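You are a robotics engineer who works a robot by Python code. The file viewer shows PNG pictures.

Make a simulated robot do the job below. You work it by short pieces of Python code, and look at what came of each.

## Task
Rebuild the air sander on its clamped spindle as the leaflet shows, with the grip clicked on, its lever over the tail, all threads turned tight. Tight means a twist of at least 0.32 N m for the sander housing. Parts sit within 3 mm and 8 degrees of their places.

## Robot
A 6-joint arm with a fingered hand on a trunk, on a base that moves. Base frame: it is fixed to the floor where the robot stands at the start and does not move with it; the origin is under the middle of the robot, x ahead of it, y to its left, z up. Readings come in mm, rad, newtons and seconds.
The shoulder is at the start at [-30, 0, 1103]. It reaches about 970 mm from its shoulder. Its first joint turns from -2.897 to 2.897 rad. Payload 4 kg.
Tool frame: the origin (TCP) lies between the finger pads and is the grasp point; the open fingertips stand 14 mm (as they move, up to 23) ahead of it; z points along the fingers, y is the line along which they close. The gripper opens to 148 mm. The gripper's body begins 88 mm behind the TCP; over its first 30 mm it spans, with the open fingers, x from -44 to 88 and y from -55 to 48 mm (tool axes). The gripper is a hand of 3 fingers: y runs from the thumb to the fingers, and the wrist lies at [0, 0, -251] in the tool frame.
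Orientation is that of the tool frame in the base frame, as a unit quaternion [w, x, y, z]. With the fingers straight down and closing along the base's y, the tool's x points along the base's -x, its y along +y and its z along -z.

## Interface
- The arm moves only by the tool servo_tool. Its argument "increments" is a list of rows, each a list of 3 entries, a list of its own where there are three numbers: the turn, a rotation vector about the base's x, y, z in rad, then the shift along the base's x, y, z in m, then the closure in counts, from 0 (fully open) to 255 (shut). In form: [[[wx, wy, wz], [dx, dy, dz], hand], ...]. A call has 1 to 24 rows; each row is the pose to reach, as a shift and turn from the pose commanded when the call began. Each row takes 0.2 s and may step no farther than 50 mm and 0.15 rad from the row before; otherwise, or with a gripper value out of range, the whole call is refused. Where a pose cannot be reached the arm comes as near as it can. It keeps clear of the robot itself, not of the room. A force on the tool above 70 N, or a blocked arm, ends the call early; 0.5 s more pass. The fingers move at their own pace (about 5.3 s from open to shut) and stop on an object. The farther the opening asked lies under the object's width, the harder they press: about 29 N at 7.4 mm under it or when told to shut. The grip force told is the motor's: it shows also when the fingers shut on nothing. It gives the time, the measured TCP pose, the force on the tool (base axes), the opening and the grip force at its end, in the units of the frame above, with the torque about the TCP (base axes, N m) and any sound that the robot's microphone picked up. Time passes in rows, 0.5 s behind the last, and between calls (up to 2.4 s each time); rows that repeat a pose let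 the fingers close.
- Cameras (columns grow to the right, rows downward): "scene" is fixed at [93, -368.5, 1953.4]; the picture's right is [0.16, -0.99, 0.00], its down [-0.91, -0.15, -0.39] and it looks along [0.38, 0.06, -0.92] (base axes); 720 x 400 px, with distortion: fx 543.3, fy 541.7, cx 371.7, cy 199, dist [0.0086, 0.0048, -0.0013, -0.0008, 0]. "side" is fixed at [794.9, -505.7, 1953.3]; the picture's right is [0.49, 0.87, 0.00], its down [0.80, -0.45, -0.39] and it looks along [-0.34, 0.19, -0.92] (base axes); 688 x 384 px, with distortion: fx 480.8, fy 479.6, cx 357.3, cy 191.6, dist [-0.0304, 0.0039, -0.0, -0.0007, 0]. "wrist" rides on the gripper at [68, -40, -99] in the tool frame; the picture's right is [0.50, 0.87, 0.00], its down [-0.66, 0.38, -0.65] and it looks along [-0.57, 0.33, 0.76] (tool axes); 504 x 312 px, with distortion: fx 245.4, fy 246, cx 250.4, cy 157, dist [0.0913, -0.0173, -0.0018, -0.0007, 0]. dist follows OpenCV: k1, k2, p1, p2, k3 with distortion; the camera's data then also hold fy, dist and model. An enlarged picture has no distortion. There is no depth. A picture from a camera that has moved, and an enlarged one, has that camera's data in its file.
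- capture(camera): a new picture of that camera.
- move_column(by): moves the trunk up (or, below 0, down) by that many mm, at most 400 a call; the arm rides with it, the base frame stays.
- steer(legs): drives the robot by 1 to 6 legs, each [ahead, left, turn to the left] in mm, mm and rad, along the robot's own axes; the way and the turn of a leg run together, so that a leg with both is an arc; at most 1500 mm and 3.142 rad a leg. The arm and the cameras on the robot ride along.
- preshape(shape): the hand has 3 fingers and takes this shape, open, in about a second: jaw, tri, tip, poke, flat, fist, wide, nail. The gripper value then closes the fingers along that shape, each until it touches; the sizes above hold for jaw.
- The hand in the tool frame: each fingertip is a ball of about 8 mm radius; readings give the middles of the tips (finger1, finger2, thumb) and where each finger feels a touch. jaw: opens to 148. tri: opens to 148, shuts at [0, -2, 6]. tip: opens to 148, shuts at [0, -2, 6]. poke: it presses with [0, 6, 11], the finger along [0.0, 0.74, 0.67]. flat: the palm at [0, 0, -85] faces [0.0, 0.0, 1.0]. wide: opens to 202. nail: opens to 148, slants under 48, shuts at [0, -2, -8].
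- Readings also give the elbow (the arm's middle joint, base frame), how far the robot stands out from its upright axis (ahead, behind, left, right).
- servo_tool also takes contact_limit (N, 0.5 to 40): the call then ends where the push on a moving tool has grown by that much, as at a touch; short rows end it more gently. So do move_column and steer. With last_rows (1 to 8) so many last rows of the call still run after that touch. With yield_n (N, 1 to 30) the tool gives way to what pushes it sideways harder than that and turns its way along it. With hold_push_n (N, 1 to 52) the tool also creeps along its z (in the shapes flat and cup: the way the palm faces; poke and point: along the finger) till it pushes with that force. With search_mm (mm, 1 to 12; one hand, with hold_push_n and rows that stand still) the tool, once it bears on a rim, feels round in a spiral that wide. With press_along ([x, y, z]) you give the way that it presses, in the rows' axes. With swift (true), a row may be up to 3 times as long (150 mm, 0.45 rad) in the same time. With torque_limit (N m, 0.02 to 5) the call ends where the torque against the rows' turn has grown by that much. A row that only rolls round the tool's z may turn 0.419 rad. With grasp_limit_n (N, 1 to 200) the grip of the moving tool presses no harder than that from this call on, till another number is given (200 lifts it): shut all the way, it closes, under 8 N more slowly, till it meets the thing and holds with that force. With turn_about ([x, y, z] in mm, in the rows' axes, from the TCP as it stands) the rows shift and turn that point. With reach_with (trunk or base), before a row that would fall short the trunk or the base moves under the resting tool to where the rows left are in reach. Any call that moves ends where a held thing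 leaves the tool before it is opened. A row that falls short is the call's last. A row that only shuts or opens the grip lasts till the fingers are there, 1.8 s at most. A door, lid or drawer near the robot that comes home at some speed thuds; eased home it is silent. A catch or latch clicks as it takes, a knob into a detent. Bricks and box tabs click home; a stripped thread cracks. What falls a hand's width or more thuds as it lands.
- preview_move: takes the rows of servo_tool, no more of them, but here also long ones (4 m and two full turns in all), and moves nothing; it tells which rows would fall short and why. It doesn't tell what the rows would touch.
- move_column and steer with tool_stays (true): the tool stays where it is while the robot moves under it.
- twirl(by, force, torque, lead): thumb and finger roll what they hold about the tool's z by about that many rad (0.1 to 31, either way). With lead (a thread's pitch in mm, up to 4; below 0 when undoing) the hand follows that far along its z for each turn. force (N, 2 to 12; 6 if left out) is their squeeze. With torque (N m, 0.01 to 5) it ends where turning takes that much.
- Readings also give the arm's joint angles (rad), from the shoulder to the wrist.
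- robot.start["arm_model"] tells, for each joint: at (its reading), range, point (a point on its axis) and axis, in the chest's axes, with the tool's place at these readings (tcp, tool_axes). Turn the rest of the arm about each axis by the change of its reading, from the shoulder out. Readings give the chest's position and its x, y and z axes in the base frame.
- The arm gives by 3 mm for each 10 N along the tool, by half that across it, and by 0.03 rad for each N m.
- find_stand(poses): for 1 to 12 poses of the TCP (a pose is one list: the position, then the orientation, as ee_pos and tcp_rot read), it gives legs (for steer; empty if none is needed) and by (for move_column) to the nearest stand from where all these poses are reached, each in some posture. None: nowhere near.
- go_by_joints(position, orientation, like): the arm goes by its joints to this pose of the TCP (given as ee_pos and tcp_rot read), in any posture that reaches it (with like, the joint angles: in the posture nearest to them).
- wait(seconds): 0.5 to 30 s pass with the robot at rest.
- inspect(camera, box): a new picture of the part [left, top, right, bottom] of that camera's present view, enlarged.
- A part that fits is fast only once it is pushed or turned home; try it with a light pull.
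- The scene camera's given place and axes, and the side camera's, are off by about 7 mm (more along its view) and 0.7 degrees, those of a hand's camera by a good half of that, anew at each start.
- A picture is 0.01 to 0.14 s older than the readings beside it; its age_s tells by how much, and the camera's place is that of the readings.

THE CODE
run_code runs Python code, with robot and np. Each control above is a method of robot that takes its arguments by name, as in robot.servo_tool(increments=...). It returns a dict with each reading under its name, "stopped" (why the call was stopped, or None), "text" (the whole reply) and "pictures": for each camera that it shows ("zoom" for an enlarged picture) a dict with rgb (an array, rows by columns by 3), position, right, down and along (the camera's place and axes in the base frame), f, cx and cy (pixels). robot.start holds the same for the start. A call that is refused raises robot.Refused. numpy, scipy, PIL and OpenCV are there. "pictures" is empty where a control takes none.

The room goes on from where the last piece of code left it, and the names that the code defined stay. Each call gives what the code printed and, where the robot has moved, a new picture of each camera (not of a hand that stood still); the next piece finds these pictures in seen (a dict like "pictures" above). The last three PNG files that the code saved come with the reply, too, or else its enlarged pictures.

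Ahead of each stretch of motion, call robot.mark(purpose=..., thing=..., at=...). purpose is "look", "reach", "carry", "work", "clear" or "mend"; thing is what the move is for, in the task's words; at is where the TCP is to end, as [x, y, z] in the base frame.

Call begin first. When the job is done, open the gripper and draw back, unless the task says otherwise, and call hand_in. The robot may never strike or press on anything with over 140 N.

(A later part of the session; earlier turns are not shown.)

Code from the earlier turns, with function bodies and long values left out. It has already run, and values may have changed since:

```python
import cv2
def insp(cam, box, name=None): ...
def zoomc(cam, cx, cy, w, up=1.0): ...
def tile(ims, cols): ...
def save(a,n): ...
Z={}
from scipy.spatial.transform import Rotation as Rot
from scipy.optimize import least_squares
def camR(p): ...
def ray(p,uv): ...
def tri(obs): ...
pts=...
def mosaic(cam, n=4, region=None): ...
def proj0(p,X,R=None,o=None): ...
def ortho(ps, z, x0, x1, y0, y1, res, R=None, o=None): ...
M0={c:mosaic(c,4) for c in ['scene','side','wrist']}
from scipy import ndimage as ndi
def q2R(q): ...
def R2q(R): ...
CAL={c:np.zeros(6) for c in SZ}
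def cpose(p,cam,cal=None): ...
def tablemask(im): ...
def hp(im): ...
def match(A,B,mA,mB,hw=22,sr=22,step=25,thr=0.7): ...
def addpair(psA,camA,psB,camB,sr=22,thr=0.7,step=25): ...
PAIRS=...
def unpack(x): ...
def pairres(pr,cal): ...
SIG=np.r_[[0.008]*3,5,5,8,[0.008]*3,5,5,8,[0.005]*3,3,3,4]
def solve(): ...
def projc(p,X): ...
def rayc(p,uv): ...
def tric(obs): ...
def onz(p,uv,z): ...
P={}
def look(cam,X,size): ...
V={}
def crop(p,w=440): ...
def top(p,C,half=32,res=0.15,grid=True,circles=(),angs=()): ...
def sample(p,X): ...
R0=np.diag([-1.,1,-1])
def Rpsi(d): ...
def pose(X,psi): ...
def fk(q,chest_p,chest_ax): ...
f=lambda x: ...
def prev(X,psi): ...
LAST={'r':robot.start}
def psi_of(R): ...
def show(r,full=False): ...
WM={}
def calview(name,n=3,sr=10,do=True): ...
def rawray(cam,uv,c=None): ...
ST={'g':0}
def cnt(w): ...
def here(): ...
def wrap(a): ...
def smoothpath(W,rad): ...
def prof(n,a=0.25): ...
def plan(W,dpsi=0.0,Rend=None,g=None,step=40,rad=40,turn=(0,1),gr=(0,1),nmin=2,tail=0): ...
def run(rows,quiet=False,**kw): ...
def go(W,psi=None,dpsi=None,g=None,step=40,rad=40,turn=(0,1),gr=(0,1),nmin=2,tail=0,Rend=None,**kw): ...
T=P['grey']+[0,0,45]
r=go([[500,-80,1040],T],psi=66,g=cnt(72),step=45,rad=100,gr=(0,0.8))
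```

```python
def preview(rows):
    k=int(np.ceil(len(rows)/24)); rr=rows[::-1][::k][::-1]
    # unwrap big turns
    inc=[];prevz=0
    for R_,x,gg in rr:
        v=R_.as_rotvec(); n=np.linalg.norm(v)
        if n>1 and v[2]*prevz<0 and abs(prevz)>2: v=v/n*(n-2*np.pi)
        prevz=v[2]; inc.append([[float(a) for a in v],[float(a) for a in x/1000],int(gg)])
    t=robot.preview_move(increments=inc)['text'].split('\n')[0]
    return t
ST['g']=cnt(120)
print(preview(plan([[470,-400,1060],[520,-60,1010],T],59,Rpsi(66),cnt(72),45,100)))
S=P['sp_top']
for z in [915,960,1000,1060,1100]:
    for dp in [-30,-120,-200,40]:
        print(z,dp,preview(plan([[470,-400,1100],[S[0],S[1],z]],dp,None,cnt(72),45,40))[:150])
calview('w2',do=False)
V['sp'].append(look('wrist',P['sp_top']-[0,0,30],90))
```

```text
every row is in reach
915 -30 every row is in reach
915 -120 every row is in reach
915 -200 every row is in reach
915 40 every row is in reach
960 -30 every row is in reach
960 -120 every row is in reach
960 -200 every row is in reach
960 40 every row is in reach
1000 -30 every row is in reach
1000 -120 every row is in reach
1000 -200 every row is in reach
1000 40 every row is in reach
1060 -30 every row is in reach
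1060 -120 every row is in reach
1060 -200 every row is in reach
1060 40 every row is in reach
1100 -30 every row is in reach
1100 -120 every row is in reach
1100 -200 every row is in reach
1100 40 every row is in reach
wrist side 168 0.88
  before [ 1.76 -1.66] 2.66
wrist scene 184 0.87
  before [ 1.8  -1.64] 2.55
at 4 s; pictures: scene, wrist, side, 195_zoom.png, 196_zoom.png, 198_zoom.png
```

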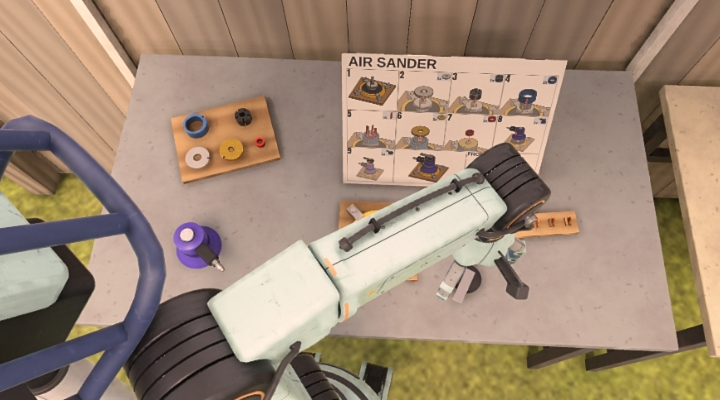

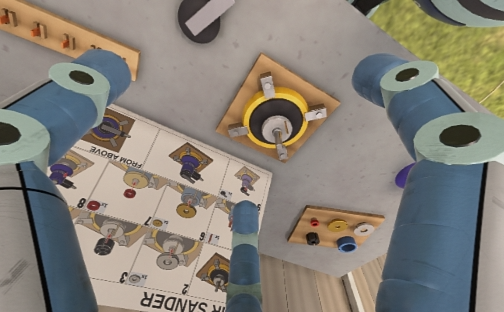

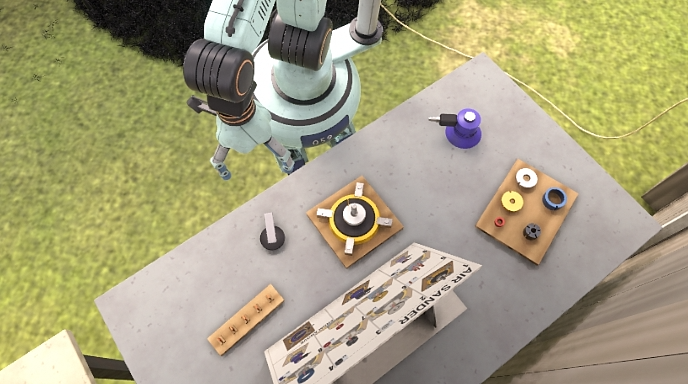

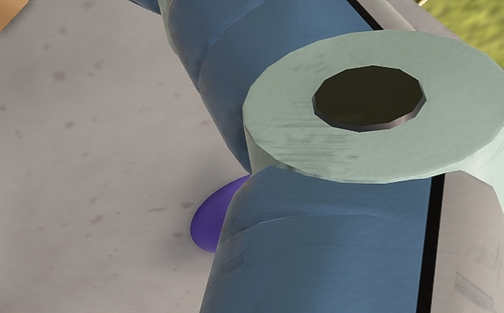

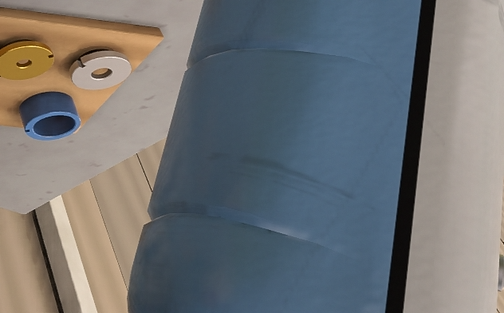

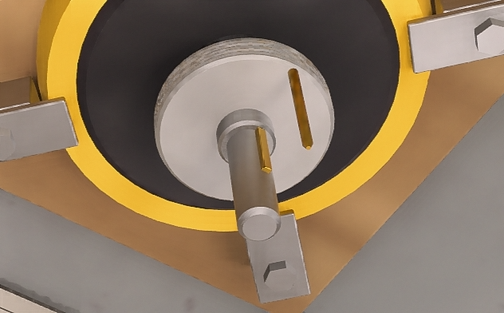

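```python
def go(W,psi=None,dpsi=None,g=None,step=40,rad=40,turn=(0,1),gr=(0,1),nmin=2,tail=0,Rend=None,check=True,**kw):
    if np.ndim(W)==1: W=[W]
    if psi is not None:
        if dpsi is None: dpsi=wrap(psi-psi_of(here()[1]))
        if Rend is None: Rend=Rpsi(psi)
    rows=plan(W,dpsi or 0.0,Rend,g,step,rad,turn,gr,nmin,tail)
    if check:
        t=preview(rows)
        if not t.startswith('every row'): raise RuntimeError(t)
    print(len(rows),'rows to',np.round(W[-1],2))
    return run(rows,**kw)
robot.mark(purpose='reach',thing='grey end plate',at=[float(v) for v in T.round()])
r=go([[470,-400,1060],[520,-60,1010],T],psi=66,g=cnt(72),step=45,rad=100,gr=(0,0.8),tail=1)
calview('w3',do=False)
V['grey'].append(look('wrist',P['grey'],80))
save(V['grey'][-1]['rgb'],'a.png')
print(r['text'])
```

```text
21 rows to [567.31  92.8  926.59]
t 8.8 pos [567.1, 93.5, 928.7] psi 66.08 tilt [0.1  0.06] F [0.5, -0.3, 0.7] T [0.02, -0.01, 0.01] w 72.0 ff 0.0 stop None
    {'fingertips': [[37.7, 21.4, 6.2], [-38.4, 22.1, 6.4], [0.3, -43.8, 5.9]], 'joint angles': [-0.667, 0.634, 0.0, 1.44, -0.115, 0.953, -2.005], "joints allow a turn about the tool's z of": [4.887, -0.873]}
wrist side 3 0.9
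  before [7.19 1.84] 7.43
wrist scene 3 0.89
  before [7.27 1.8 ] 7.49
time: 8.8
ee_pos: [567.1, 93.5, 928.7]
tcp_rot: [0.001, -0.545, 0.838, 0.0]
force: [0.5, -0.3, 0.7]
wrist_torque: [0.02, -0.01, 0.01]
grip_width: 72.0
finger_force: 0.0
shape: jaw
fingertips: [[37.7, 21.4, 6.2], [-38.4, 22.1, 6.4], [0.3, -43.8, 5.9]]
joint angles: [-0.667, 0.634, 0.0, 1.44, -0.115, 0.953, -2.005]
elbow: [335.1, -101.6, 1348.7]
joints allow a turn about the tool's z of: [4.887, -0.873]
trunk travel left (down, up): [-254.0, 62.0]
robot x, y, heading: [126.6, -257.1, -0.006]
stands out: [513.0, 291.0, 432.0, 260.0]
chest position: [67.5, -258.0, 1107.1]
chest axes: [[0.9885, -0.0075, -0.1509], [0.0076, 1.0, 0.0001], [0.1509, -0.0012, 0.9885]]
at 9 s; pictures: scene, wrist, side, a.png
```

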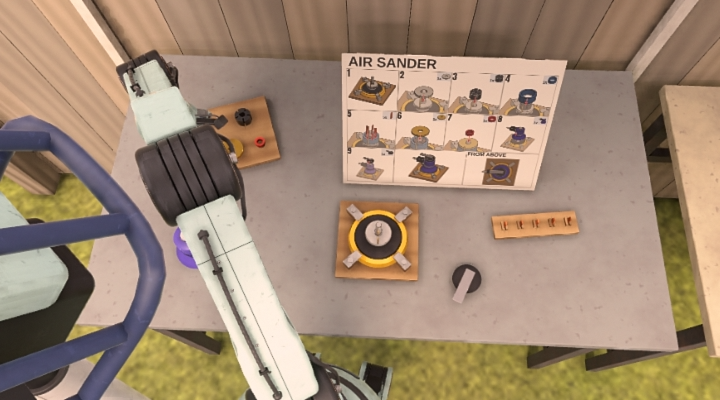

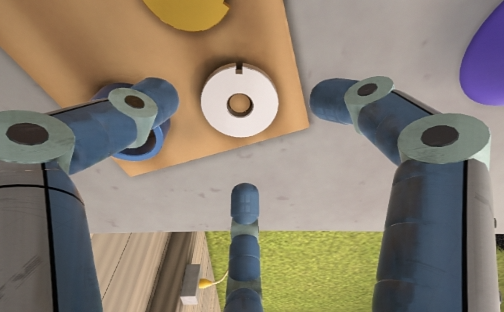

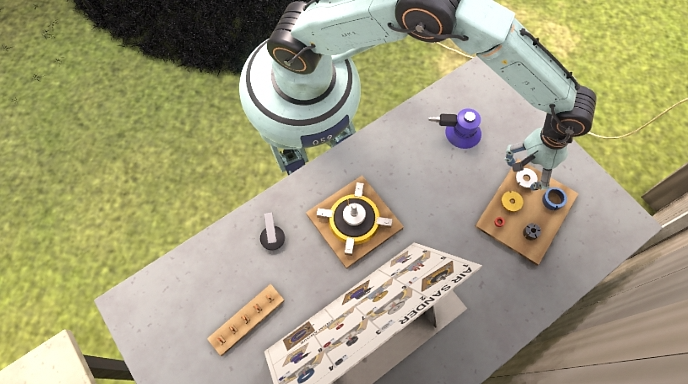

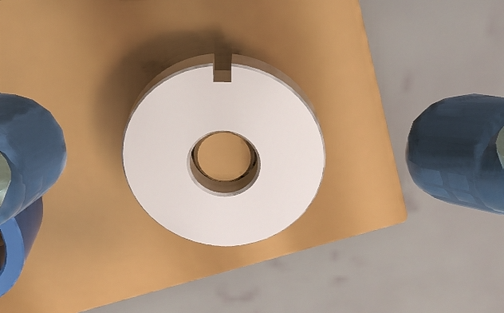

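```python
def wz(cx,cy,w):
    p=zoomc('wrist',cx,cy,w);p['cam']='wrist';p['rd']={k:LAST['r'][k] for k in ['ee_pos','tcp_rot','fingertips','grip_width']};return p
F3=[wz(148,102,126),wz(350,100,126),wz(245,215,126),wz(63,140,126),wz(441,140,126),wz(245,272,126)]
save(tile([p['rgb'] for p in F3],3),'a.png')
# nominal camera mount from all readings
for nm,rd in [('w3',LAST['r']),]:
    p=WM[nm][0];R=q2R(rd['tcp_rot']);print(R.T@(p['position']-np.array(rd['ee_pos'])),(R.T@camR(p)).T.round(4))
p=robot.start['pictures']['wrist'];rd=robot.start;R=q2R(rd['tcp_rot']);print(R.T@(p['position']-np.array(rd['ee_pos'])),(R.T@camR(p)).T.round(4))
print(LAST['r']['tcp_rot'])
```

```text
[ 68.17251333 -40.38171865 -99.87049226] [[ 0.5031  0.8642 -0.0009]
 [-0.6549  0.3807 -0.6529]
 [-0.5639  0.3291  0.7574]]
[  68.5996626   -39.7        -100.23739966] [[ 0.5005  0.8657 -0.    ]
 [-0.6559  0.3792 -0.6527]
 [-0.5651  0.3266  0.7576]]
[0.001, -0.545, 0.838, 0.0]
at 9 s; pictures: a.png
```

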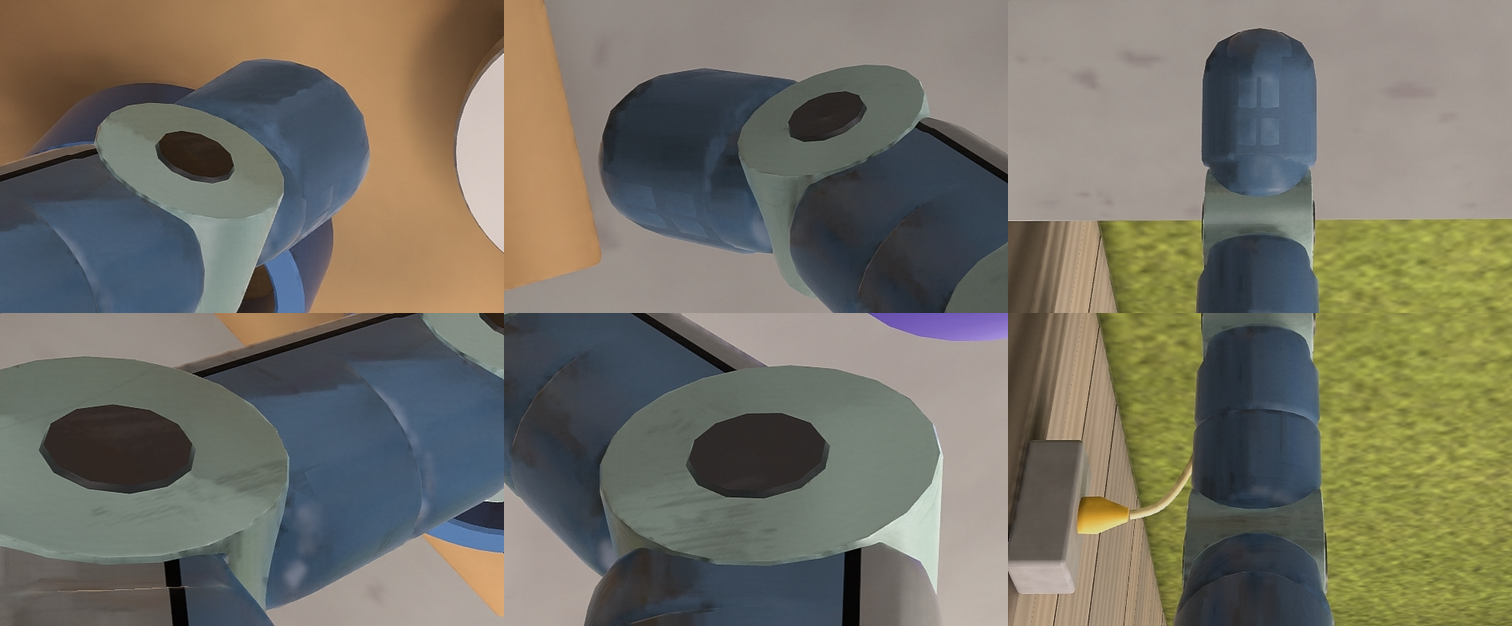

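```python
p=WM['w1'][0];R=q2R([-0.001,0.003,1,0]);print(R.T@(p['position']-np.array([322.6,-545.3,1192.9])),(R.T@camR(p)).T.round(4))
p=WM['w2'][0];R=Rot.from_rotvec(np.radians([0.11,0.12,0])).as_matrix()@Rpsi(7.11);print(np.degrees(R[:2,2]),R.T@(p['position']-np.array([349.4,-468.5,1165.3])),(R.T@camR(p)).T.round(4))
print(seen['wrist']['position'],WM['w3'][0]['position'],LAST['r']['pictures'].keys())
MR=np.array([[0.5,0.866,0],[-0.6555,0.3785,-0.6535],[-0.566,0.3268,0.7569]]).T
U,_,Vt=np.linalg.svd(MR);MR=U@Vt;MP=np.array([68.4,-39.7,-99.6])
def cdir(p,uv):
    d=np.array([(uv[0]-p['cx'])/p['f'],(uv[1]-p['cy'])/p['f'],1.0]);return d/np.linalg.norm(d)
def blueedge(p,c,angs):
    im=p['rgb'].astype(float); b=(im[...,2]-im[...,0]); out=[]
    for a in np.radians(angs):
        t=np.arange(20,125,0.25); u=c[0]+t*np.cos(a);v=c[1]-t*np.sin(a)
        s=ndi.map_coordinates(im[...,0],[v,u],order=1,mode='nearest'); g=ndi.gaussian_filter1d(s,4,order=1); k=g.argmax(); out.append((u[k],v[k]))
    return out
ol=[blueedge(F3[0],(280,148),range(-10,111,8)),blueedge(F3[1],(183,155),range(100,231,8)),blueedge(F3[2],(251,85),range(15,166,10))]
tips=np.array([[0,-44.0,6.1],[38.1,22,6.1],[-38.1,22,6.1]])
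nrm=np.array([0.5,0.866,0])
mir=[(cdir(F3[0],(195,156)),cdir(F3[1],(323,116))),(cdir(F3[3],(116,133)),cdir(F3[4],(253,141)))]
mid=[cdir(F3[2],(251.5,100)),cdir(F3[2],(250.5,290)),cdir(F3[5],(249,140)),cdir(F3[5],(246,290))]
def handres(c,rad):
    R=MR@Rot.from_rotvec(c[:3]).as_matrix();o=MP+MR@c[3:];res=[]
    for k in range(3):
        for uv in ol[k]: res.append((np.linalg.norm(np.cross(tips[k]-o,R@cdir(F3[k],uv)))-rad)/0.4)
    Mm=np.eye(3)-2*np.outer(nrm,nrm)
    for a,b in mir:
        d1=R@a;d2=Mm@R@b;n=np.cross(d1,d2);res.append(((Mm@o-o)@n/np.linalg.norm(Mm@o-o))*80/0.15)
    return np.array(res)
s_=least_squares(lambda x:np.r_[handres(x[:6],x[6]),x[:6]/SIG[12:]],np.r_[0,0,0,3,0,0,8.])
print(np.degrees(s_.x[:3]),s_.x[3:],s_.fun.round(1)); print(np.sqrt(np.diag(np.linalg.inv(s_.jac.T@s_.jac))))
```

```text
[ 68.46143039 -39.71088429 -99.16303857] [[ 0.5002  0.8659 -0.0012]
 [-0.654   0.3769 -0.6558]
 [-0.5674  0.3288  0.7549]]
[-0.11999984  0.10999985] [ 67.84696981 -38.10370584 -99.7579886 ] [[ 0.4995  0.8663  0.0011]
 [-0.6557  0.3789 -0.6531]
 [-0.5661  0.3256  0.7573]]
[ 576.2   14.7 1028.5] [ 576.2   14.7 1028.5] dict_keys([])
[0.04620654 0.13268164 0.47777262] [ 2.68427798 -0.71130119  7.93132267  9.20168519] [  0.1   0.5   0.5   0.6   1.1   0.8   0.9   1.1   0.8   0.8   0.6   0.4
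   0.4   0.3   0.6   0.8  -1.8  -1.5  -1.3  -0.9  -1.   -0.7  -0.3  -0.5
  -0.7  -1.1  -0.4  -0.3  -0.2  -0.1   0.2   0.1  -0.2  -2.5  -1.5  -1.3
  -0.5  -0.9  -0.7  -0.6  -0.4  -0.    0.4   0.7   1.1   2.    1.6   1.7
   1.1 -17.2   6.8   0.2   0.5   1.7   0.9  -0.2   2. ]
[0.00339368 0.00393877 0.00152667 0.52464765 0.54499509 0.56052995
 0.14290069]
at 9 s; pictures: none, as the robot has not moved
```

```python
def vkey(p): return tuple(np.round(p['position'],1))
NU={}
def cpose(p,cam,cal=None):
    cal=cal or CAL; c=cal[cam]
    if '_R' not in p:
        U,_,Vt=np.linalg.svd(camR(p)); p['_R']=U@Vt
    R=p['_R']
    if cam=='wrist':
        n=cal.get('nu',{}).get(vkey(p))
        if n is not None: c=c+n
    return R@Rot.from_rotvec(c[:3]).as_matrix(), np.array(p['position'],float)+R@c[3:]
FEAT=[]   # each: list of (picture, uv)
TIPOBS=[] # (dirs, tip, idx)
for k in range(3): TIPOBS.append((np.array([cdir(F3[k],uv) for uv in ol[k]]),tips[k],k))
def solve(verbose=True):
    keys=[]
    for pr in PAIRS:
        if pr['cA']=='wrist' and vkey(pr['pA']) not in keys: keys.append(vkey(pr['pA']))
    for ft in FEAT:
        for p,uv in ft:
            if p['cam']=='wrist' and vkey(p) not in keys: keys.append(vkey(p))
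    NS=np.tile([0.002]*3+[0.6]*3,len(keys))
    x0=np.r_[CAL['scene'],CAL['side'],CAL['wrist'],CAL['zt'],CAL.get('rad',[8.5,8.5]),np.concatenate([CAL.get('nu',{}).get(k,np.zeros(6)) for k in keys])]
    def unp(x):
        c=unpack(x);c['rad']=x[19:21];c['nu']={k:x[21+6*i:27+6*i] for i,k in enumerate(keys)};return c
    def parts(x):
        cal=unp(x); r={'prior':x[:18]/SIG,'nu':x[21:]/NS,'pair':[],'feat':[],'tip':[]}
        for pr in PAIRS:
            e=pairres(pr,cal)/0.4; n=np.linalg.norm(e,axis=1,keepdims=True)
            r['pair'].append((e*np.sqrt(np.log1p(n**2)/(n**2+1e-12))).ravel())
        for ft in FEAT:
            rs=[]
            for p,uv in ft:
                R,o=cpose(p,p['cam'],cal);rs.append((o,R@cdir(p,uv)))
            A=sum(np.eye(3)-np.outer(d,d) for o,d in rs);b=sum((np.eye(3)-np.outer(d,d))@o for o,d in rs);X=np.linalg.solve(A,b)
            r['feat']+= [np.cross(X-o,d)/0.25 for o,d in rs]
        c=cal['wrist'];R=MR@Rot.from_rotvec(c[:3]).as_matrix();o=MP+MR@c[3:]
        for ds,tp,k in TIPOBS: r['tip'].append((np.linalg.norm(np.cross(tp-o,ds@R.T),axis=1)-cal['rad'][min(k,1)])/1.5)
        for k in ['pair','feat','tip']: r[k]=np.concatenate(r[k]) if len(r[k]) else np.zeros(0)
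        return r
    s=least_squares(lambda x:np.concatenate(list(parts(x).values())),x0,x_scale=np.r_[SIG,5,1,1,NS])
    CAL.update(unp(s.x)); sd=np.sqrt(np.diag(np.linalg.inv(s.jac.T@s.jac)))
    for k in ['scene','side','wrist']: print(k,np.degrees(CAL[k][:3]).round(2),CAL[k][3:].round(1),'sd',np.degrees(unpack(sd)[k][:3]).round(2),unpack(sd)[k][3:].round(1))
    print('zt',CAL['zt'].round(2),sd[18].round(2),'rad',CAL['rad'].round(2),{k:np.sqrt(np.mean(v**2)).round(2) for k,v in parts(s.x).items()})
    if verbose:
        for k in keys: print(np.array(k),np.degrees(CAL['nu'][k][:3]).round(2),CAL['nu'][k][3:].round(1))
solve()
save(tile([top(p,P['grey'],circles=[26]) for p in V['grey']],2),'a.png')
```

```text
scene [-0.3   0.03 -0.23] [-2.6 -0.2  9.7] sd [0.01 0.04 0.09] [0.8 0.6 1.9]
side [ 0.12 -0.32 -0.09] [6.9 0.1 2. ] sd [0.02 0.05 0.09] [1.4 1.  1.9]
wrist [-0.03  0.4  -0.16] [ 2.5 -0.1  4.6] sd [0.06 0.09 0.09] [0.5 0.6 1.5]
numpy/_core/fromnumeric.py:3860: RuntimeWarning: Mean of empty slice.
  return _methods._mean(a, axis=axis, dtype=dtype,
numpy/_core/_methods.py:144: RuntimeWarning: invalid value encountered in scalar divide
  ret = ret.dtype.type(ret / rcount)
zt 850.63 1.59 rad [8.83 8.45] {'prior': np.float64(0.72), 'nu': np.float64(0.44), 'pair': np.float64(0.34), 'feat': np.float64(nan), 'tip': np.float64(0.21)}
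[ 128.2 -323.7 1293.2] [-0.02  0.03 -0.  ] [-0.2  0.1  0.5]
[ 254.1 -584.6 1292.2] [ 0.02 -0.08 -0.  ] [ 0.5  0.1 -0.3]
[ 287.  -514.9 1265.1] [-0.02  0.12 -0.03] [-0.3 -0.3 -0.5]
[ 576.2   14.7 1028.5] [ 0.01 -0.01  0.  ] [-0.1 -0.1  0. ]
at 9 s; pictures: a.png
```

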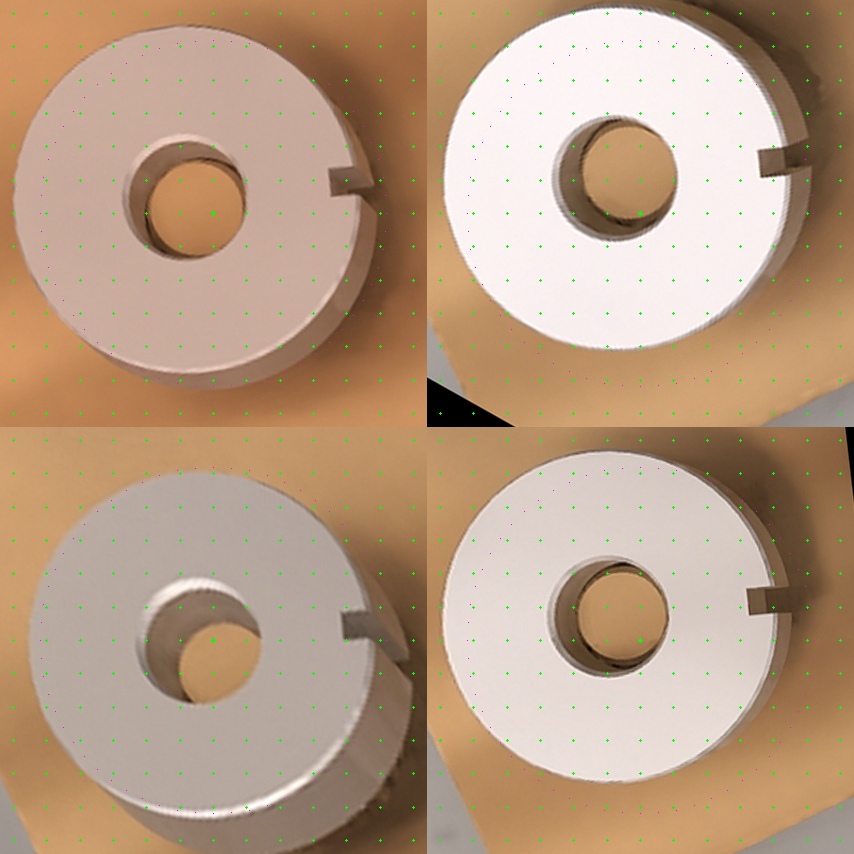

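```python
TH=np.radians(np.arange(0,360,2.0))
def revpts(C,prof_,Rm=None):
    Q=np.concatenate([np.c_[r*np.cos(TH),r*np.sin(TH),np.full(len(TH),dz)] for r,dz in prof_])
    if Rm is not None: Q=Q@Rm.T
    return Q+C
def cyl(r,h,c=0.6): return [(r-c,0),(r,-c),(r,-h+c),(r-c,-h)]
def findedge(p,U,N,rng,chan=None,sgn=0):
    im=p['rgb'].astype(np.float32); t=np.arange(-rng,rng+0.01,0.25)
    S=U[:,None,:]+t[None,:,None]*N[:,None,:]
    v=np.stack([ndi.map_coordinates(im[...,c],[S[...,1],S[...,0]],order=1,mode='nearest') for c in range(3)],-1)
    if chan is not None: v=chan(v)[...,None]
    g=ndi.gaussian_filter1d(v,3,axis=1,order=1,mode='nearest')
    g=np.linalg.norm(g,axis=-1) if sgn==0 else sgn*g[...,0]
    k=g.argmax(1); h,w=im.shape[:2]
    ok=(k>1)&(k<len(t)-2)&(U[:,0]>3)&(U[:,0]<w-4)&(U[:,1]>3)&(U[:,1]<h-4)
    return U+t[k][:,None]*N, ok, g.max(1)
def siledges(p,Q,rng,n=120,chan=None,sgn=0):
    uv=projc(p,Q); H=uv[cv2.convexHull(uv.astype(np.float32),returnPoints=False).ravel()]; H=np.vstack([H,H[:1]])
    d=np.diff(H,axis=0);L=np.linalg.norm(d,axis=1);s=np.r_[0,np.cumsum(L)];ss=(np.arange(n)+0.5)/n*s[-1]
    i=np.searchsorted(s,ss)-1;U=H[i]+d[i]*((ss-s[i])/L[i])[:,None];N=np.c_[d[i,1],-d[i,0]]/L[i][:,None]
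    N*=np.sign(((U-U.mean(0))*N).sum(1))[:,None]
    E,ok,g=findedge(p,U,N,rng,chan,sgn); return E[ok],N[ok]
def pxmm(p,C):
    R,o=cpose(p,p['cam']);return p['f']/((np.array(C)-o)@R[:,2])
def silfit(ps,model,x0,free,rngs=(2.0,1.0,0.6),chan=None,sgn=0,sel=None,out=None):
    x=np.array(x0,float);free=list(free)
    for rg in rngs:
        Q=model(x);ed=[]
        for p in ps:
            k=pxmm(p,Q.mean(0));E,N=siledges(p,Q,max(rg*k,2.5),chan=chan,sgn=sgn)
            if sel is not None: m=sel(p,E,N);E=E[m];N=N[m]
            ed.append((E,N,k))
        def f(y):
            xx=x.copy();xx[free]=y;Q=model(xx)
            return np.concatenate([((E*N).sum(1)-(projc(p,Q)@N.T).max(0))/k for p,(E,N,k) in zip(ps,ed)])
        s=least_squares(f,x[free],loss='cauchy',f_scale=0.12,diff_step=None,x_scale=1.0);x[free]=s.x
    if out is not None:
        for p,(E,N,k) in zip(ps,ed):
            im=p['rgb'].copy()
            for e in E: cv2.circle(im,(int(round(e[0])),int(round(e[1]))),1,(0,255,0),-1)
            out.append(im)
    return x,float(np.median(np.abs(s.fun)))
cylm=lambda x:revpts(x[:3],cyl(x[3],x[4]))
def fromtop(p,C,px,half=32,res=0.15):
    n=int(round(half/res));return projc(p,np.array([C[0]+(n-px[1])*res,C[1]+(n-px[0])*res,C[2]]))
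Pg=P['grey'].copy()
nc=[[(329,168),(331,196)],[(758-427,151),(760-427,178)],[(341,612-427),(344,640-427)],[(747-427,589-427),(750-427,615-427)]]
NG=[[(p,fromtop(p,Pg,c[j])) for p,c in zip(V['grey'],nc)] for j in range(2)]
for ft in NG: print(tric(ft))
FEAT+=NG
for k,v in pts.items(): P[k]=tric([(Z[a],uv) for a,uv in v])[0]
chroma=lambda v:(v[...,0]-v[...,2])/(v.sum(-1)+10)*500
o=[]
x,e=silfit(V['grey'][:3],cylm,np.r_[P['grey'],26,6],range(5),out=o,chan=chroma,sgn=1);print(x,e)
ft=[]
for p in V['grey']:
    y,e=silfit([p],cylm,x,[0,1,3],chan=chroma,sgn=1,out=o if p is V['grey'][3] else None);print(y.round(2),e);ft.append((p,projc(p,y[:3]-[0,0,3])))
FEAT+=[ft,ft]
save(tile(o,2),'a.png');solve()
```

```text
(array([575.54605063,  77.39411574, 877.87644647]), array([0.47934017, 0.37692446, 0.1684811 , 0.99301305]))
(array([571.47534755,  77.11335211, 877.70463526]), array([0.40562699, 0.31741427, 0.18111873, 0.86747748]))
[571.55722779  98.9414323  877.72679945  26.05825705   7.61667927] 0.09779676004857335
[571.46  98.83 877.73  26.08   7.62] 0.037457008976947696
[571.66  98.93 877.73  26.08   7.62] 0.04691641698404593
[571.6   99.25 877.73  26.06   7.62] 0.05844333171437126
[570.79  99.95 877.73  25.82   7.62] 0.05494309874321877
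scene [-0.3  -0.01 -0.31] [-2.4 -0.1  7.9] sd [0.01 0.04 0.08] [0.7 0.6 1.6]
side [ 0.11 -0.35 -0.17] [ 7.7 -0.2  0.4] sd [0.02 0.04 0.08] [1.3 0.9 1.6]
wrist [-0.06  0.47 -0.23] [ 2.4 -0.1  4. ] sd [0.06 0.08 0.08] [0.4 0.6 1.4]
zt 850.19 1.53 rad [8.78 8.39] {'prior': np.float64(0.75), 'nu': np.float64(0.42), 'pair': np.float64(0.34), 'feat': np.float64(0.29), 'tip': np.float64(0.27)}
[ 128.2 -323.7 1293.2] [ 0.01  0.02 -0.  ] [ 0.1 -0.2  0.4]
[ 254.1 -584.6 1292.2] [ 0.04 -0.09 -0.01] [ 0.3  0.1 -0.1]
[ 287.  -514.9 1265.1] [ 0.01  0.11 -0.03] [-0.2 -0.3 -0.3]
[ 576.2   14.7 1028.5] [-0.04  0.02 -0.01] [-0.2  0.1 -0.4]
at 9 s; pictures: a.png
```

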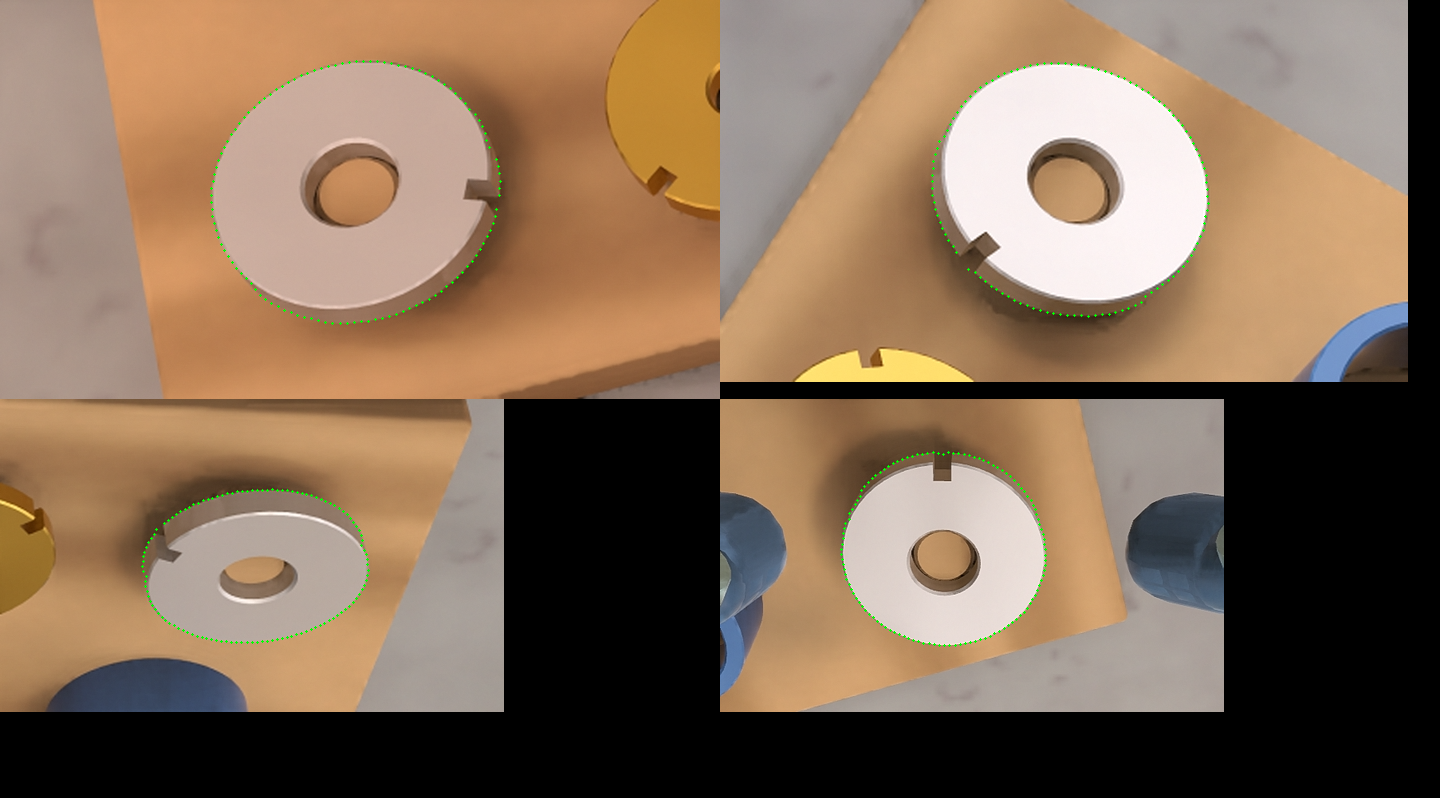

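```python
for k,v in pts.items(): P[k]=tric([(Z[a],uv) for a,uv in v])[0]
G={};o=[]
G['grey'],e=silfit(V['grey'],cylm,np.r_[P['grey'],26,7],range(5),chan=chroma,sgn=1);print('grey',G['grey'].round(2),e)
G['brass'],e=silfit(V['brass'],cylm,np.r_[P['brass'],26,6],range(5),chan=lambda v:v[...,2]/(v.sum(-1)+10)*500,sgn=1,out=o);print('brass',G['brass'].round(2),e)
G['blue'],e=silfit(V['blue'],cylm,np.r_[P['blue'],26,22],range(5),chan=chroma,sgn=1,out=o);print('blue',G['blue'].round(2),e)
G['rotor'],e=silfit([V['rotor'][i] for i in (0,1,3)],cylm,np.r_[P['rotor'],17.5,22],range(5),rngs=(3,1.5,0.7),chan=lambda v:v[...,0],sgn=1,out=o);print('rotor',G['rotor'].round(2),e)
G['red'],e=silfit([V['red'][i] for i in (0,1,3)],lambda x:revpts(x[:3],cyl(x[3],x[4],0.05)),np.r_[P['red'],11,7],range(5),chan=lambda v:v[...,1]/(v.sum(-1)+10)*500,sgn=1,out=o);print('red',G['red'].round(2),e)
save(tile([crop(i,380) for i in o],4),'a.png')
print('tray corner',tric([(Z['sc_tr'],(99,107)),(Z['si_tr'],(545,141)),(Z['w0_tr'],(382,246))]))
n=[tric(ft)[0] for ft in NG];d=(n[0]+n[1])/2-G['grey'][:3];print(d,np.degrees(np.arctan2(d[1],d[0])),np.linalg.norm(n[0]-n[1]))
for k in ['sp_top','pin_base','pin_top','ho_top']: print(k,P[k].round(2))
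```

```text
grey [570.89 100.3  877.42  26.08   7.62] 0.0830163690579419
brass [603.76  32.93 876.33  26.18   6.72] 0.10027181896516851
blue [649.01 127.18 884.46  26.14  22.25] 0.12170662270781504
rotor [689.27  27.9  884.42  17.86  22.27] 0.13929883272040638
red [632.13 -25.45 878.24  10.95   8.13] 0.11596510029829903
tray corner (array([663.5477604 , 195.03221023, 862.17303659]), array([0.9881489 , 0.76706726, 0.40517374]))
[  2.25292679 -21.93871384  -0.18101971] -84.13674414733866 4.103614900488029
sp_top [ 454.72 -321.19  948.18]
pin_base [ 430.9  -324.04  904.15]
pin_top [ 430.82 -324.16  940.78]
ho_top [378.59  47.85 932.54]
at 9 s; pictures: a.png
```

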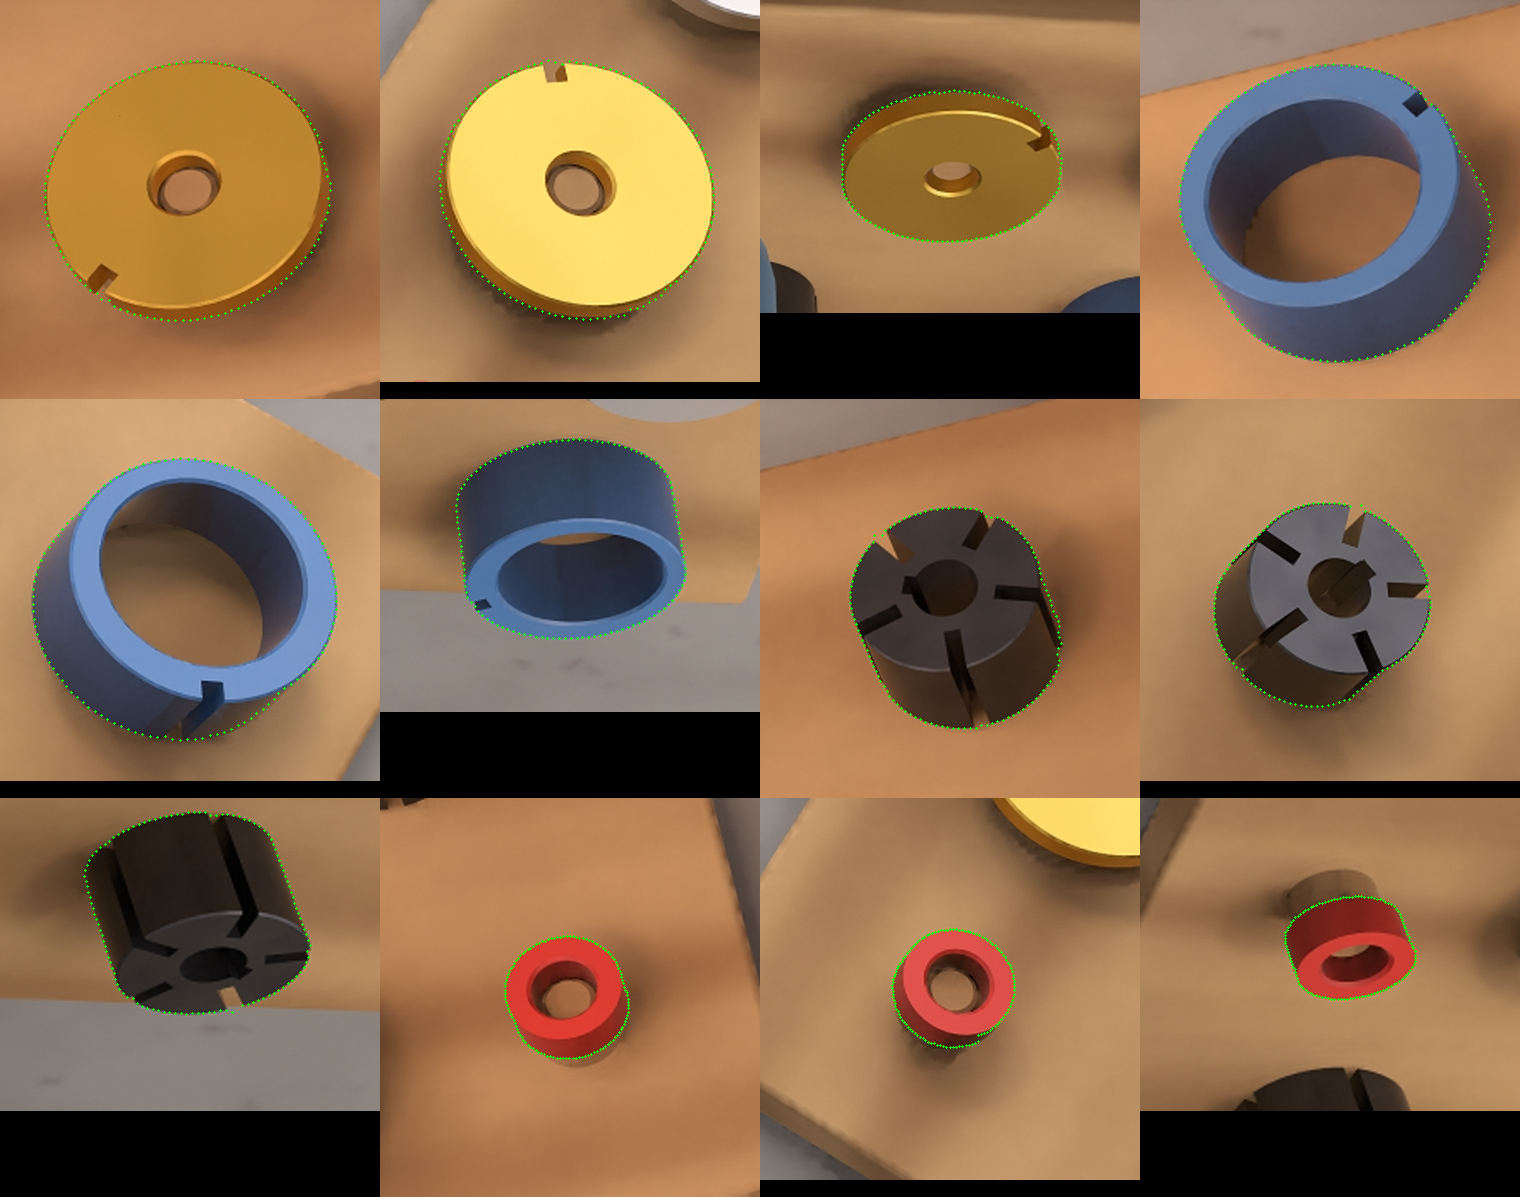

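```python
T=np.r_[G['grey'][:2],879.3]
def mk(purpose,thing,T): robot.mark(purpose=purpose,thing=thing,at=[float(round(v,1)) for v in T])
mk('reach','grey end plate',T)
r=go([T+[0,0,20],T],psi=66,g=cnt(62),step=15,rad=15,tail=1)
V['grey'].append(look('wrist',G['grey'][:3],80))
o=[];y,e=silfit(V['grey'][-1:],cylm,G['grey'],[0,1,3],chan=chroma,sgn=1,out=o);print(y,e)
save(cv2.resize(o[0],None,fx=2,fy=2),'a.png')
```

```text
6 rows to [570.89 100.3  879.3 ]
t 10.2 pos [570.4, 98.2, 879.2] psi 66.08 tilt [0.1  0.06] F [-0.3, -0.1, 0.2] T [0.0, 0.02, -0.05] w 61.2 ff 0.0 stop None
    {'fingertips': [[33.9, 19.5, 5.8], [-33.8, 20.0, 5.6], [0.3, -38.7, 5.6]], 'joint angles': [-0.663, 0.723, 0.0, 1.428, -0.122, 0.874, -1.998], "joints allow a turn about the tool's z of": [4.887, -0.873]}
[571.30543455 101.69817152 877.41750576  25.9984694    7.62441011] 0.05518654177857808
at 10 s; pictures: scene, wrist, side, a.png
```

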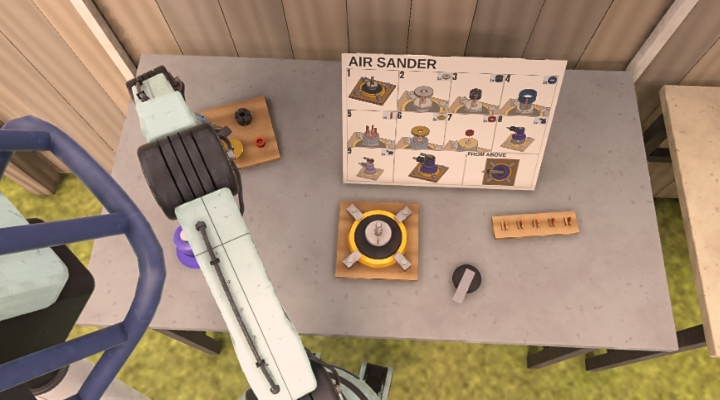

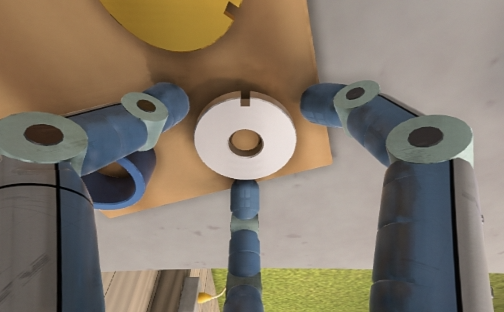

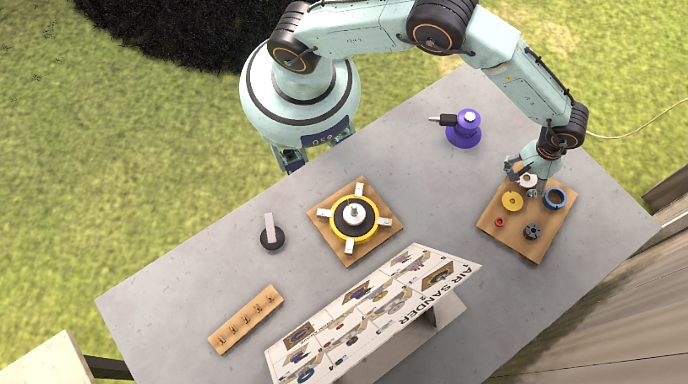

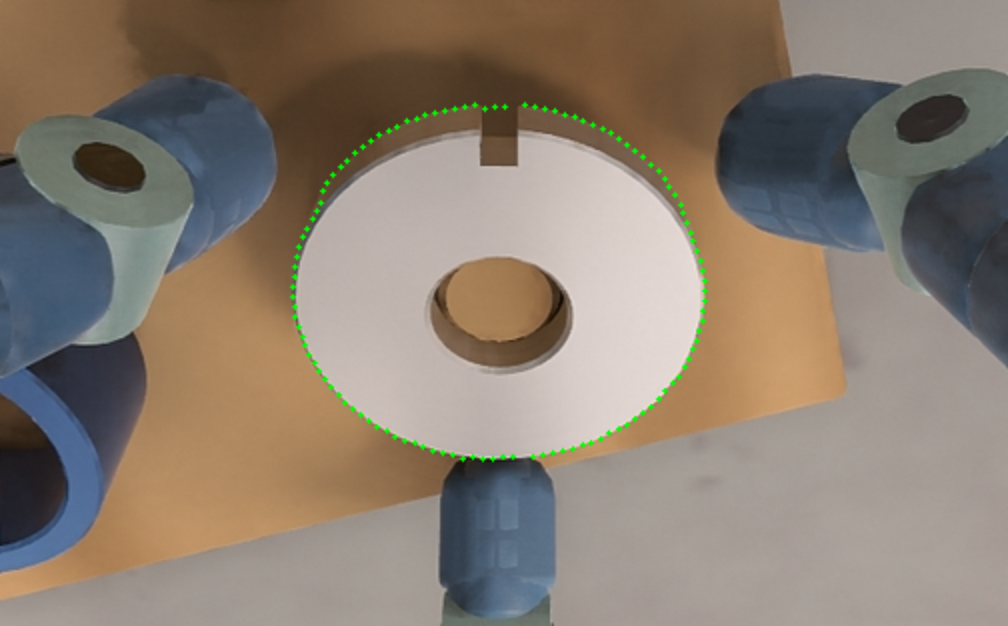

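```python
def handpic(p,psi=0.0):
    """same picture in a frame with origin at the TCP, z up, turned as the hand at yaw psi (free of pose noise)"""
    Rt=Rpsi(psi);R=Rt@MR
    q={k:v for k,v in p.items() if k!='_R'};q.update(position=Rt@MP,right=R[:,0],down=R[:,1],along=R[:,2]);return q
h=handpic(V['grey'][-1],66)
y,e=silfit([h],cylm,[0.5,3,-1.8,26,7.3],[0,1,2,4],chan=chroma,sgn=1);print(y,e)
y,e=silfit([h],cylm,[0.5,3,-1.9,26,7.3],[0,1,3],chan=chroma,sgn=1);print(y,e)
print(V['grey'][-1]['position']-Rpsi(66)@MP, V['grey'][-2]['position']-Rpsi(66)@MP)
def fkr(r): return fk(r['joint angles'],np.array(r['chest position']),r['chest axes'])[0]
print(fkr(r))
```

```text
[-0.56692657  0.62247387 -2.24011265 26.          1.57213234] 0.06271859189081198
[-0.51982126  0.34476547 -1.9        25.90425792  7.3       ] 0.05907945570312003
[572.05303172 100.83395403 879.8       ] [567.75303172  93.33395403 928.9       ]
[571.50574539  98.91912687 879.07853626]
at 10 s; pictures: none, as the robot has not moved
```

```python
def grip(c,n=1,**kw):
    r=robot.servo_tool(increments=[[[0,0,0],[0,0,0],int(c)]]*n,**kw);ST['g']=int(c);show(r);return r
r=grip(255,2,grasp_limit_n=15)
print(r['text'])
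p=look('wrist',G['grey'][:3],80);h=handpic(p,66);o=[]
y,e=silfit([h],cylm,[0,0,-2.1,26,7.3],[0,1,2],chan=chroma,sgn=1,out=o);print(y,e)
save(cv2.resize(o[0],None,fx=2,fy=2),'a.png')
```

```text
t 11.7 pos [570.5, 98.3, 879.3] psi 66.08 tilt [0.1  0.06] F [0.6, 0.6, 0.6] T [0.0, 0.02, 0.0] w 46.9 ff 15.3 stop None
    {'mean force': [0.04, -0.16, 0.08], 'fingertips': [[28.1, 15.8, 5.1], [-28.9, 15.8, 6.6], [-0.3, -28.5, 4.8]], 'touch': [[23.4, 14.2, 5.5], [-22.5, 14.4, 5.6], [-0.3, -24.1, 5.5]], 'joint angles': [-0.663, 0.723, 0.0, 1.428, -0.122, 0.874, -1.997], "joints allow a turn about the tool's z of": [4.887, -0.873]}
time: 11.7
ee_pos: [570.5, 98.3, 879.3]
tcp_rot: [0.001, -0.545, 0.838, 0.0]
force: [0.6, 0.6, 0.6]
mean force: [0.04, -0.16, 0.08]
wrist_torque: [0.0, 0.02, 0.0]
grip_width: 46.9
finger_force: 15.3
shape: jaw
fingertips: [[28.1, 15.8, 5.1], [-28.9, 15.8, 6.6], [-0.3, -28.5, 4.8]]
touch: [[23.4, 14.2, 5.5], [-22.5, 14.4, 5.6], [-0.3, -24.1, 5.5]]
joint angles: [-0.663, 0.723, 0.0, 1.428, -0.122, 0.874, -1.997]
elbow: [352.3, -90.0, 1323.7]
joints allow a turn about the tool's z of: [4.887, -0.873]
trunk travel left (down, up): [-254.0, 62.0]
robot x, y, heading: [126.6, -257.1, -0.006]
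stands out: [510.0, 291.0, 432.0, 260.0]
chest position: [67.6, -257.9, 1107.1]
chest axes: [[0.9885, -0.0075, -0.1509], [0.0076, 1.0, 0.0], [0.1509, -0.0011, 0.9885]]
[-1.53387756  0.59161379 -1.86566406 26.          7.3       ] 0.05938663754144767
at 12 s; pictures: scene, wrist, side, a.png
```

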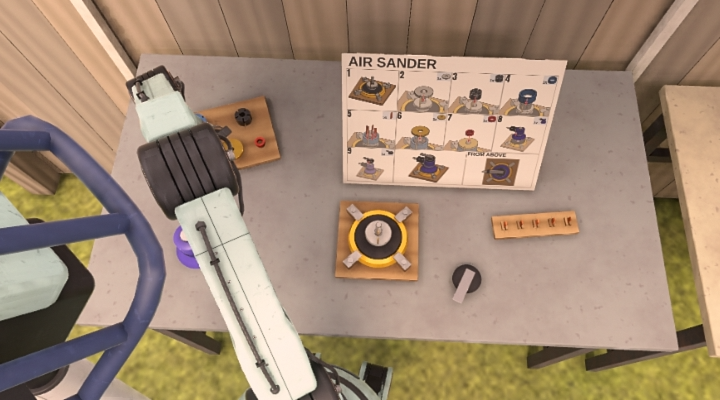

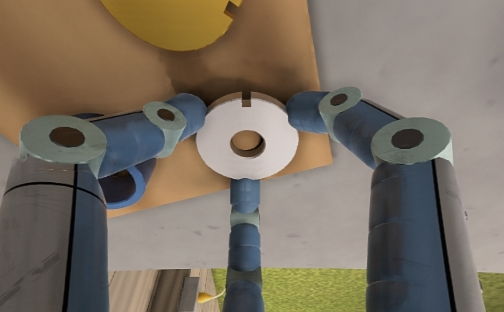

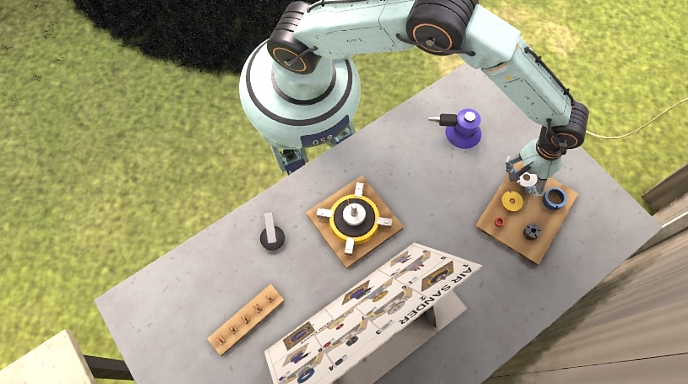

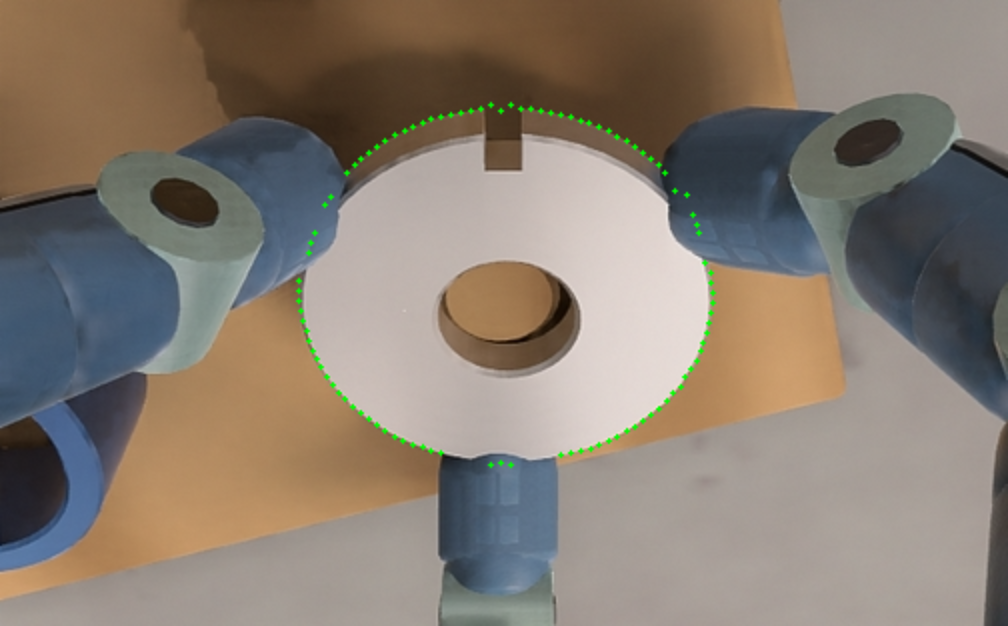

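```python
EST={'p':np.array([571.3,99.9,879.4]),'R':Rpsi(66)}
def here(): return EST['p'].copy(),EST['R'].copy()
LOG=[]
def resync():
    r=LAST['r'];R=q2R(r['tcp_rot']);c=robot.capture(camera='wrist')['pictures']['wrist']
    Rm=Rot.from_matrix(np.array([R,camR(c)@MR.T])).mean().as_matrix()
    EST['p']=(np.array(r['ee_pos'])+c['position']-Rm@MP)/2; return Rm
def run(rows,quiet=False,**kw):
    Rb=Rot.identity();xb=np.zeros(3);p0,Rc=here()
    nch=(len(rows)+23)//24; per=(len(rows)+nch-1)//nch
    for i in range(0,len(rows),per):
        ch=rows[i:i+per]
        inc=[[[float(v) for v in (R_*Rb.inv()).as_rotvec()],[float(v) for v in (x-xb)/1000],int(gg)] for R_,x,gg in ch]
        r=robot.servo_tool(increments=inc,**kw); LAST['r']=r; ST['g']=ch[-1][2]
        Rb,xb=ch[-1][0],ch[-1][1]
        EST['p']=p0+xb;EST['R']=Rb.as_matrix()@Rc
        short=any('out of reach' in k for k in r)
        if r['stopped'] or short:
            Rm=resync()
            if Rb.magnitude()>0.004: EST['R']=Rm
            break
    LOG.append((EST['p'].copy(),r))
    if not quiet: show(r); print('    est',EST['p'].round(2),'psi %.2f'%psi_of(EST['R']),'fk',fkr(r).round(1))
    return r
S=P['sp_top'];T=np.r_[S[:2],963]
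mk('carry','grey end plate',T)
r=go([[571.3,99.9,945],[500,-130,1000],[S[0],S[1],1000],T],psi=-23,step=40,rad=50,turn=(0.08,0.9),tail=2)
p=look('wrist',T-[0,0,20],100);V['sp'].append(p);h=handpic(p,-23);o=[]
y,e=silfit([h],cylm,[0.6,1.5,-1.9,26,7.3],[0,1,2],out=o);print(y,e)
save(cv2.resize(o[0],None,fx=2,fy=2),'a.png')
```

```text
20 rows to [ 454.72 -321.19  963.  ]
t 15.8 pos [455.7, -320.9, 962.3] psi -22.60 tilt [ 0.18 -0.27] F [0.5, 0.2, -0.6] T [-0.04, 0.02, 0.01] w 46.9 ff 15.6 stop None
    {'mean force': [-0.12, -0.12, -0.32], 'fingertips': [[26.4, 16.5, 4.7], [-28.9, 15.8, 6.6], [-0.3, -28.5, 4.8]], 'touch': [[23.2, 15.4, 5.9], [-22.7, 15.5, 5.9], [-0.2, -24.1, 4.4]], 'joint angles': [0.173, 0.068, 0.0, 2.251, 0.035, 0.672, -1.381], "joints allow a turn about the tool's z of": [4.363, -1.571]}
    est [ 454.72 -321.19  963.  ] psi -23.00 fk [ 455.1 -321.   962.8]
[ 0.96452468  1.73746488 -2.19772361 26.          7.3       ] 0.08788992038728614
at 16 s; pictures: scene, wrist, side, a.png
```

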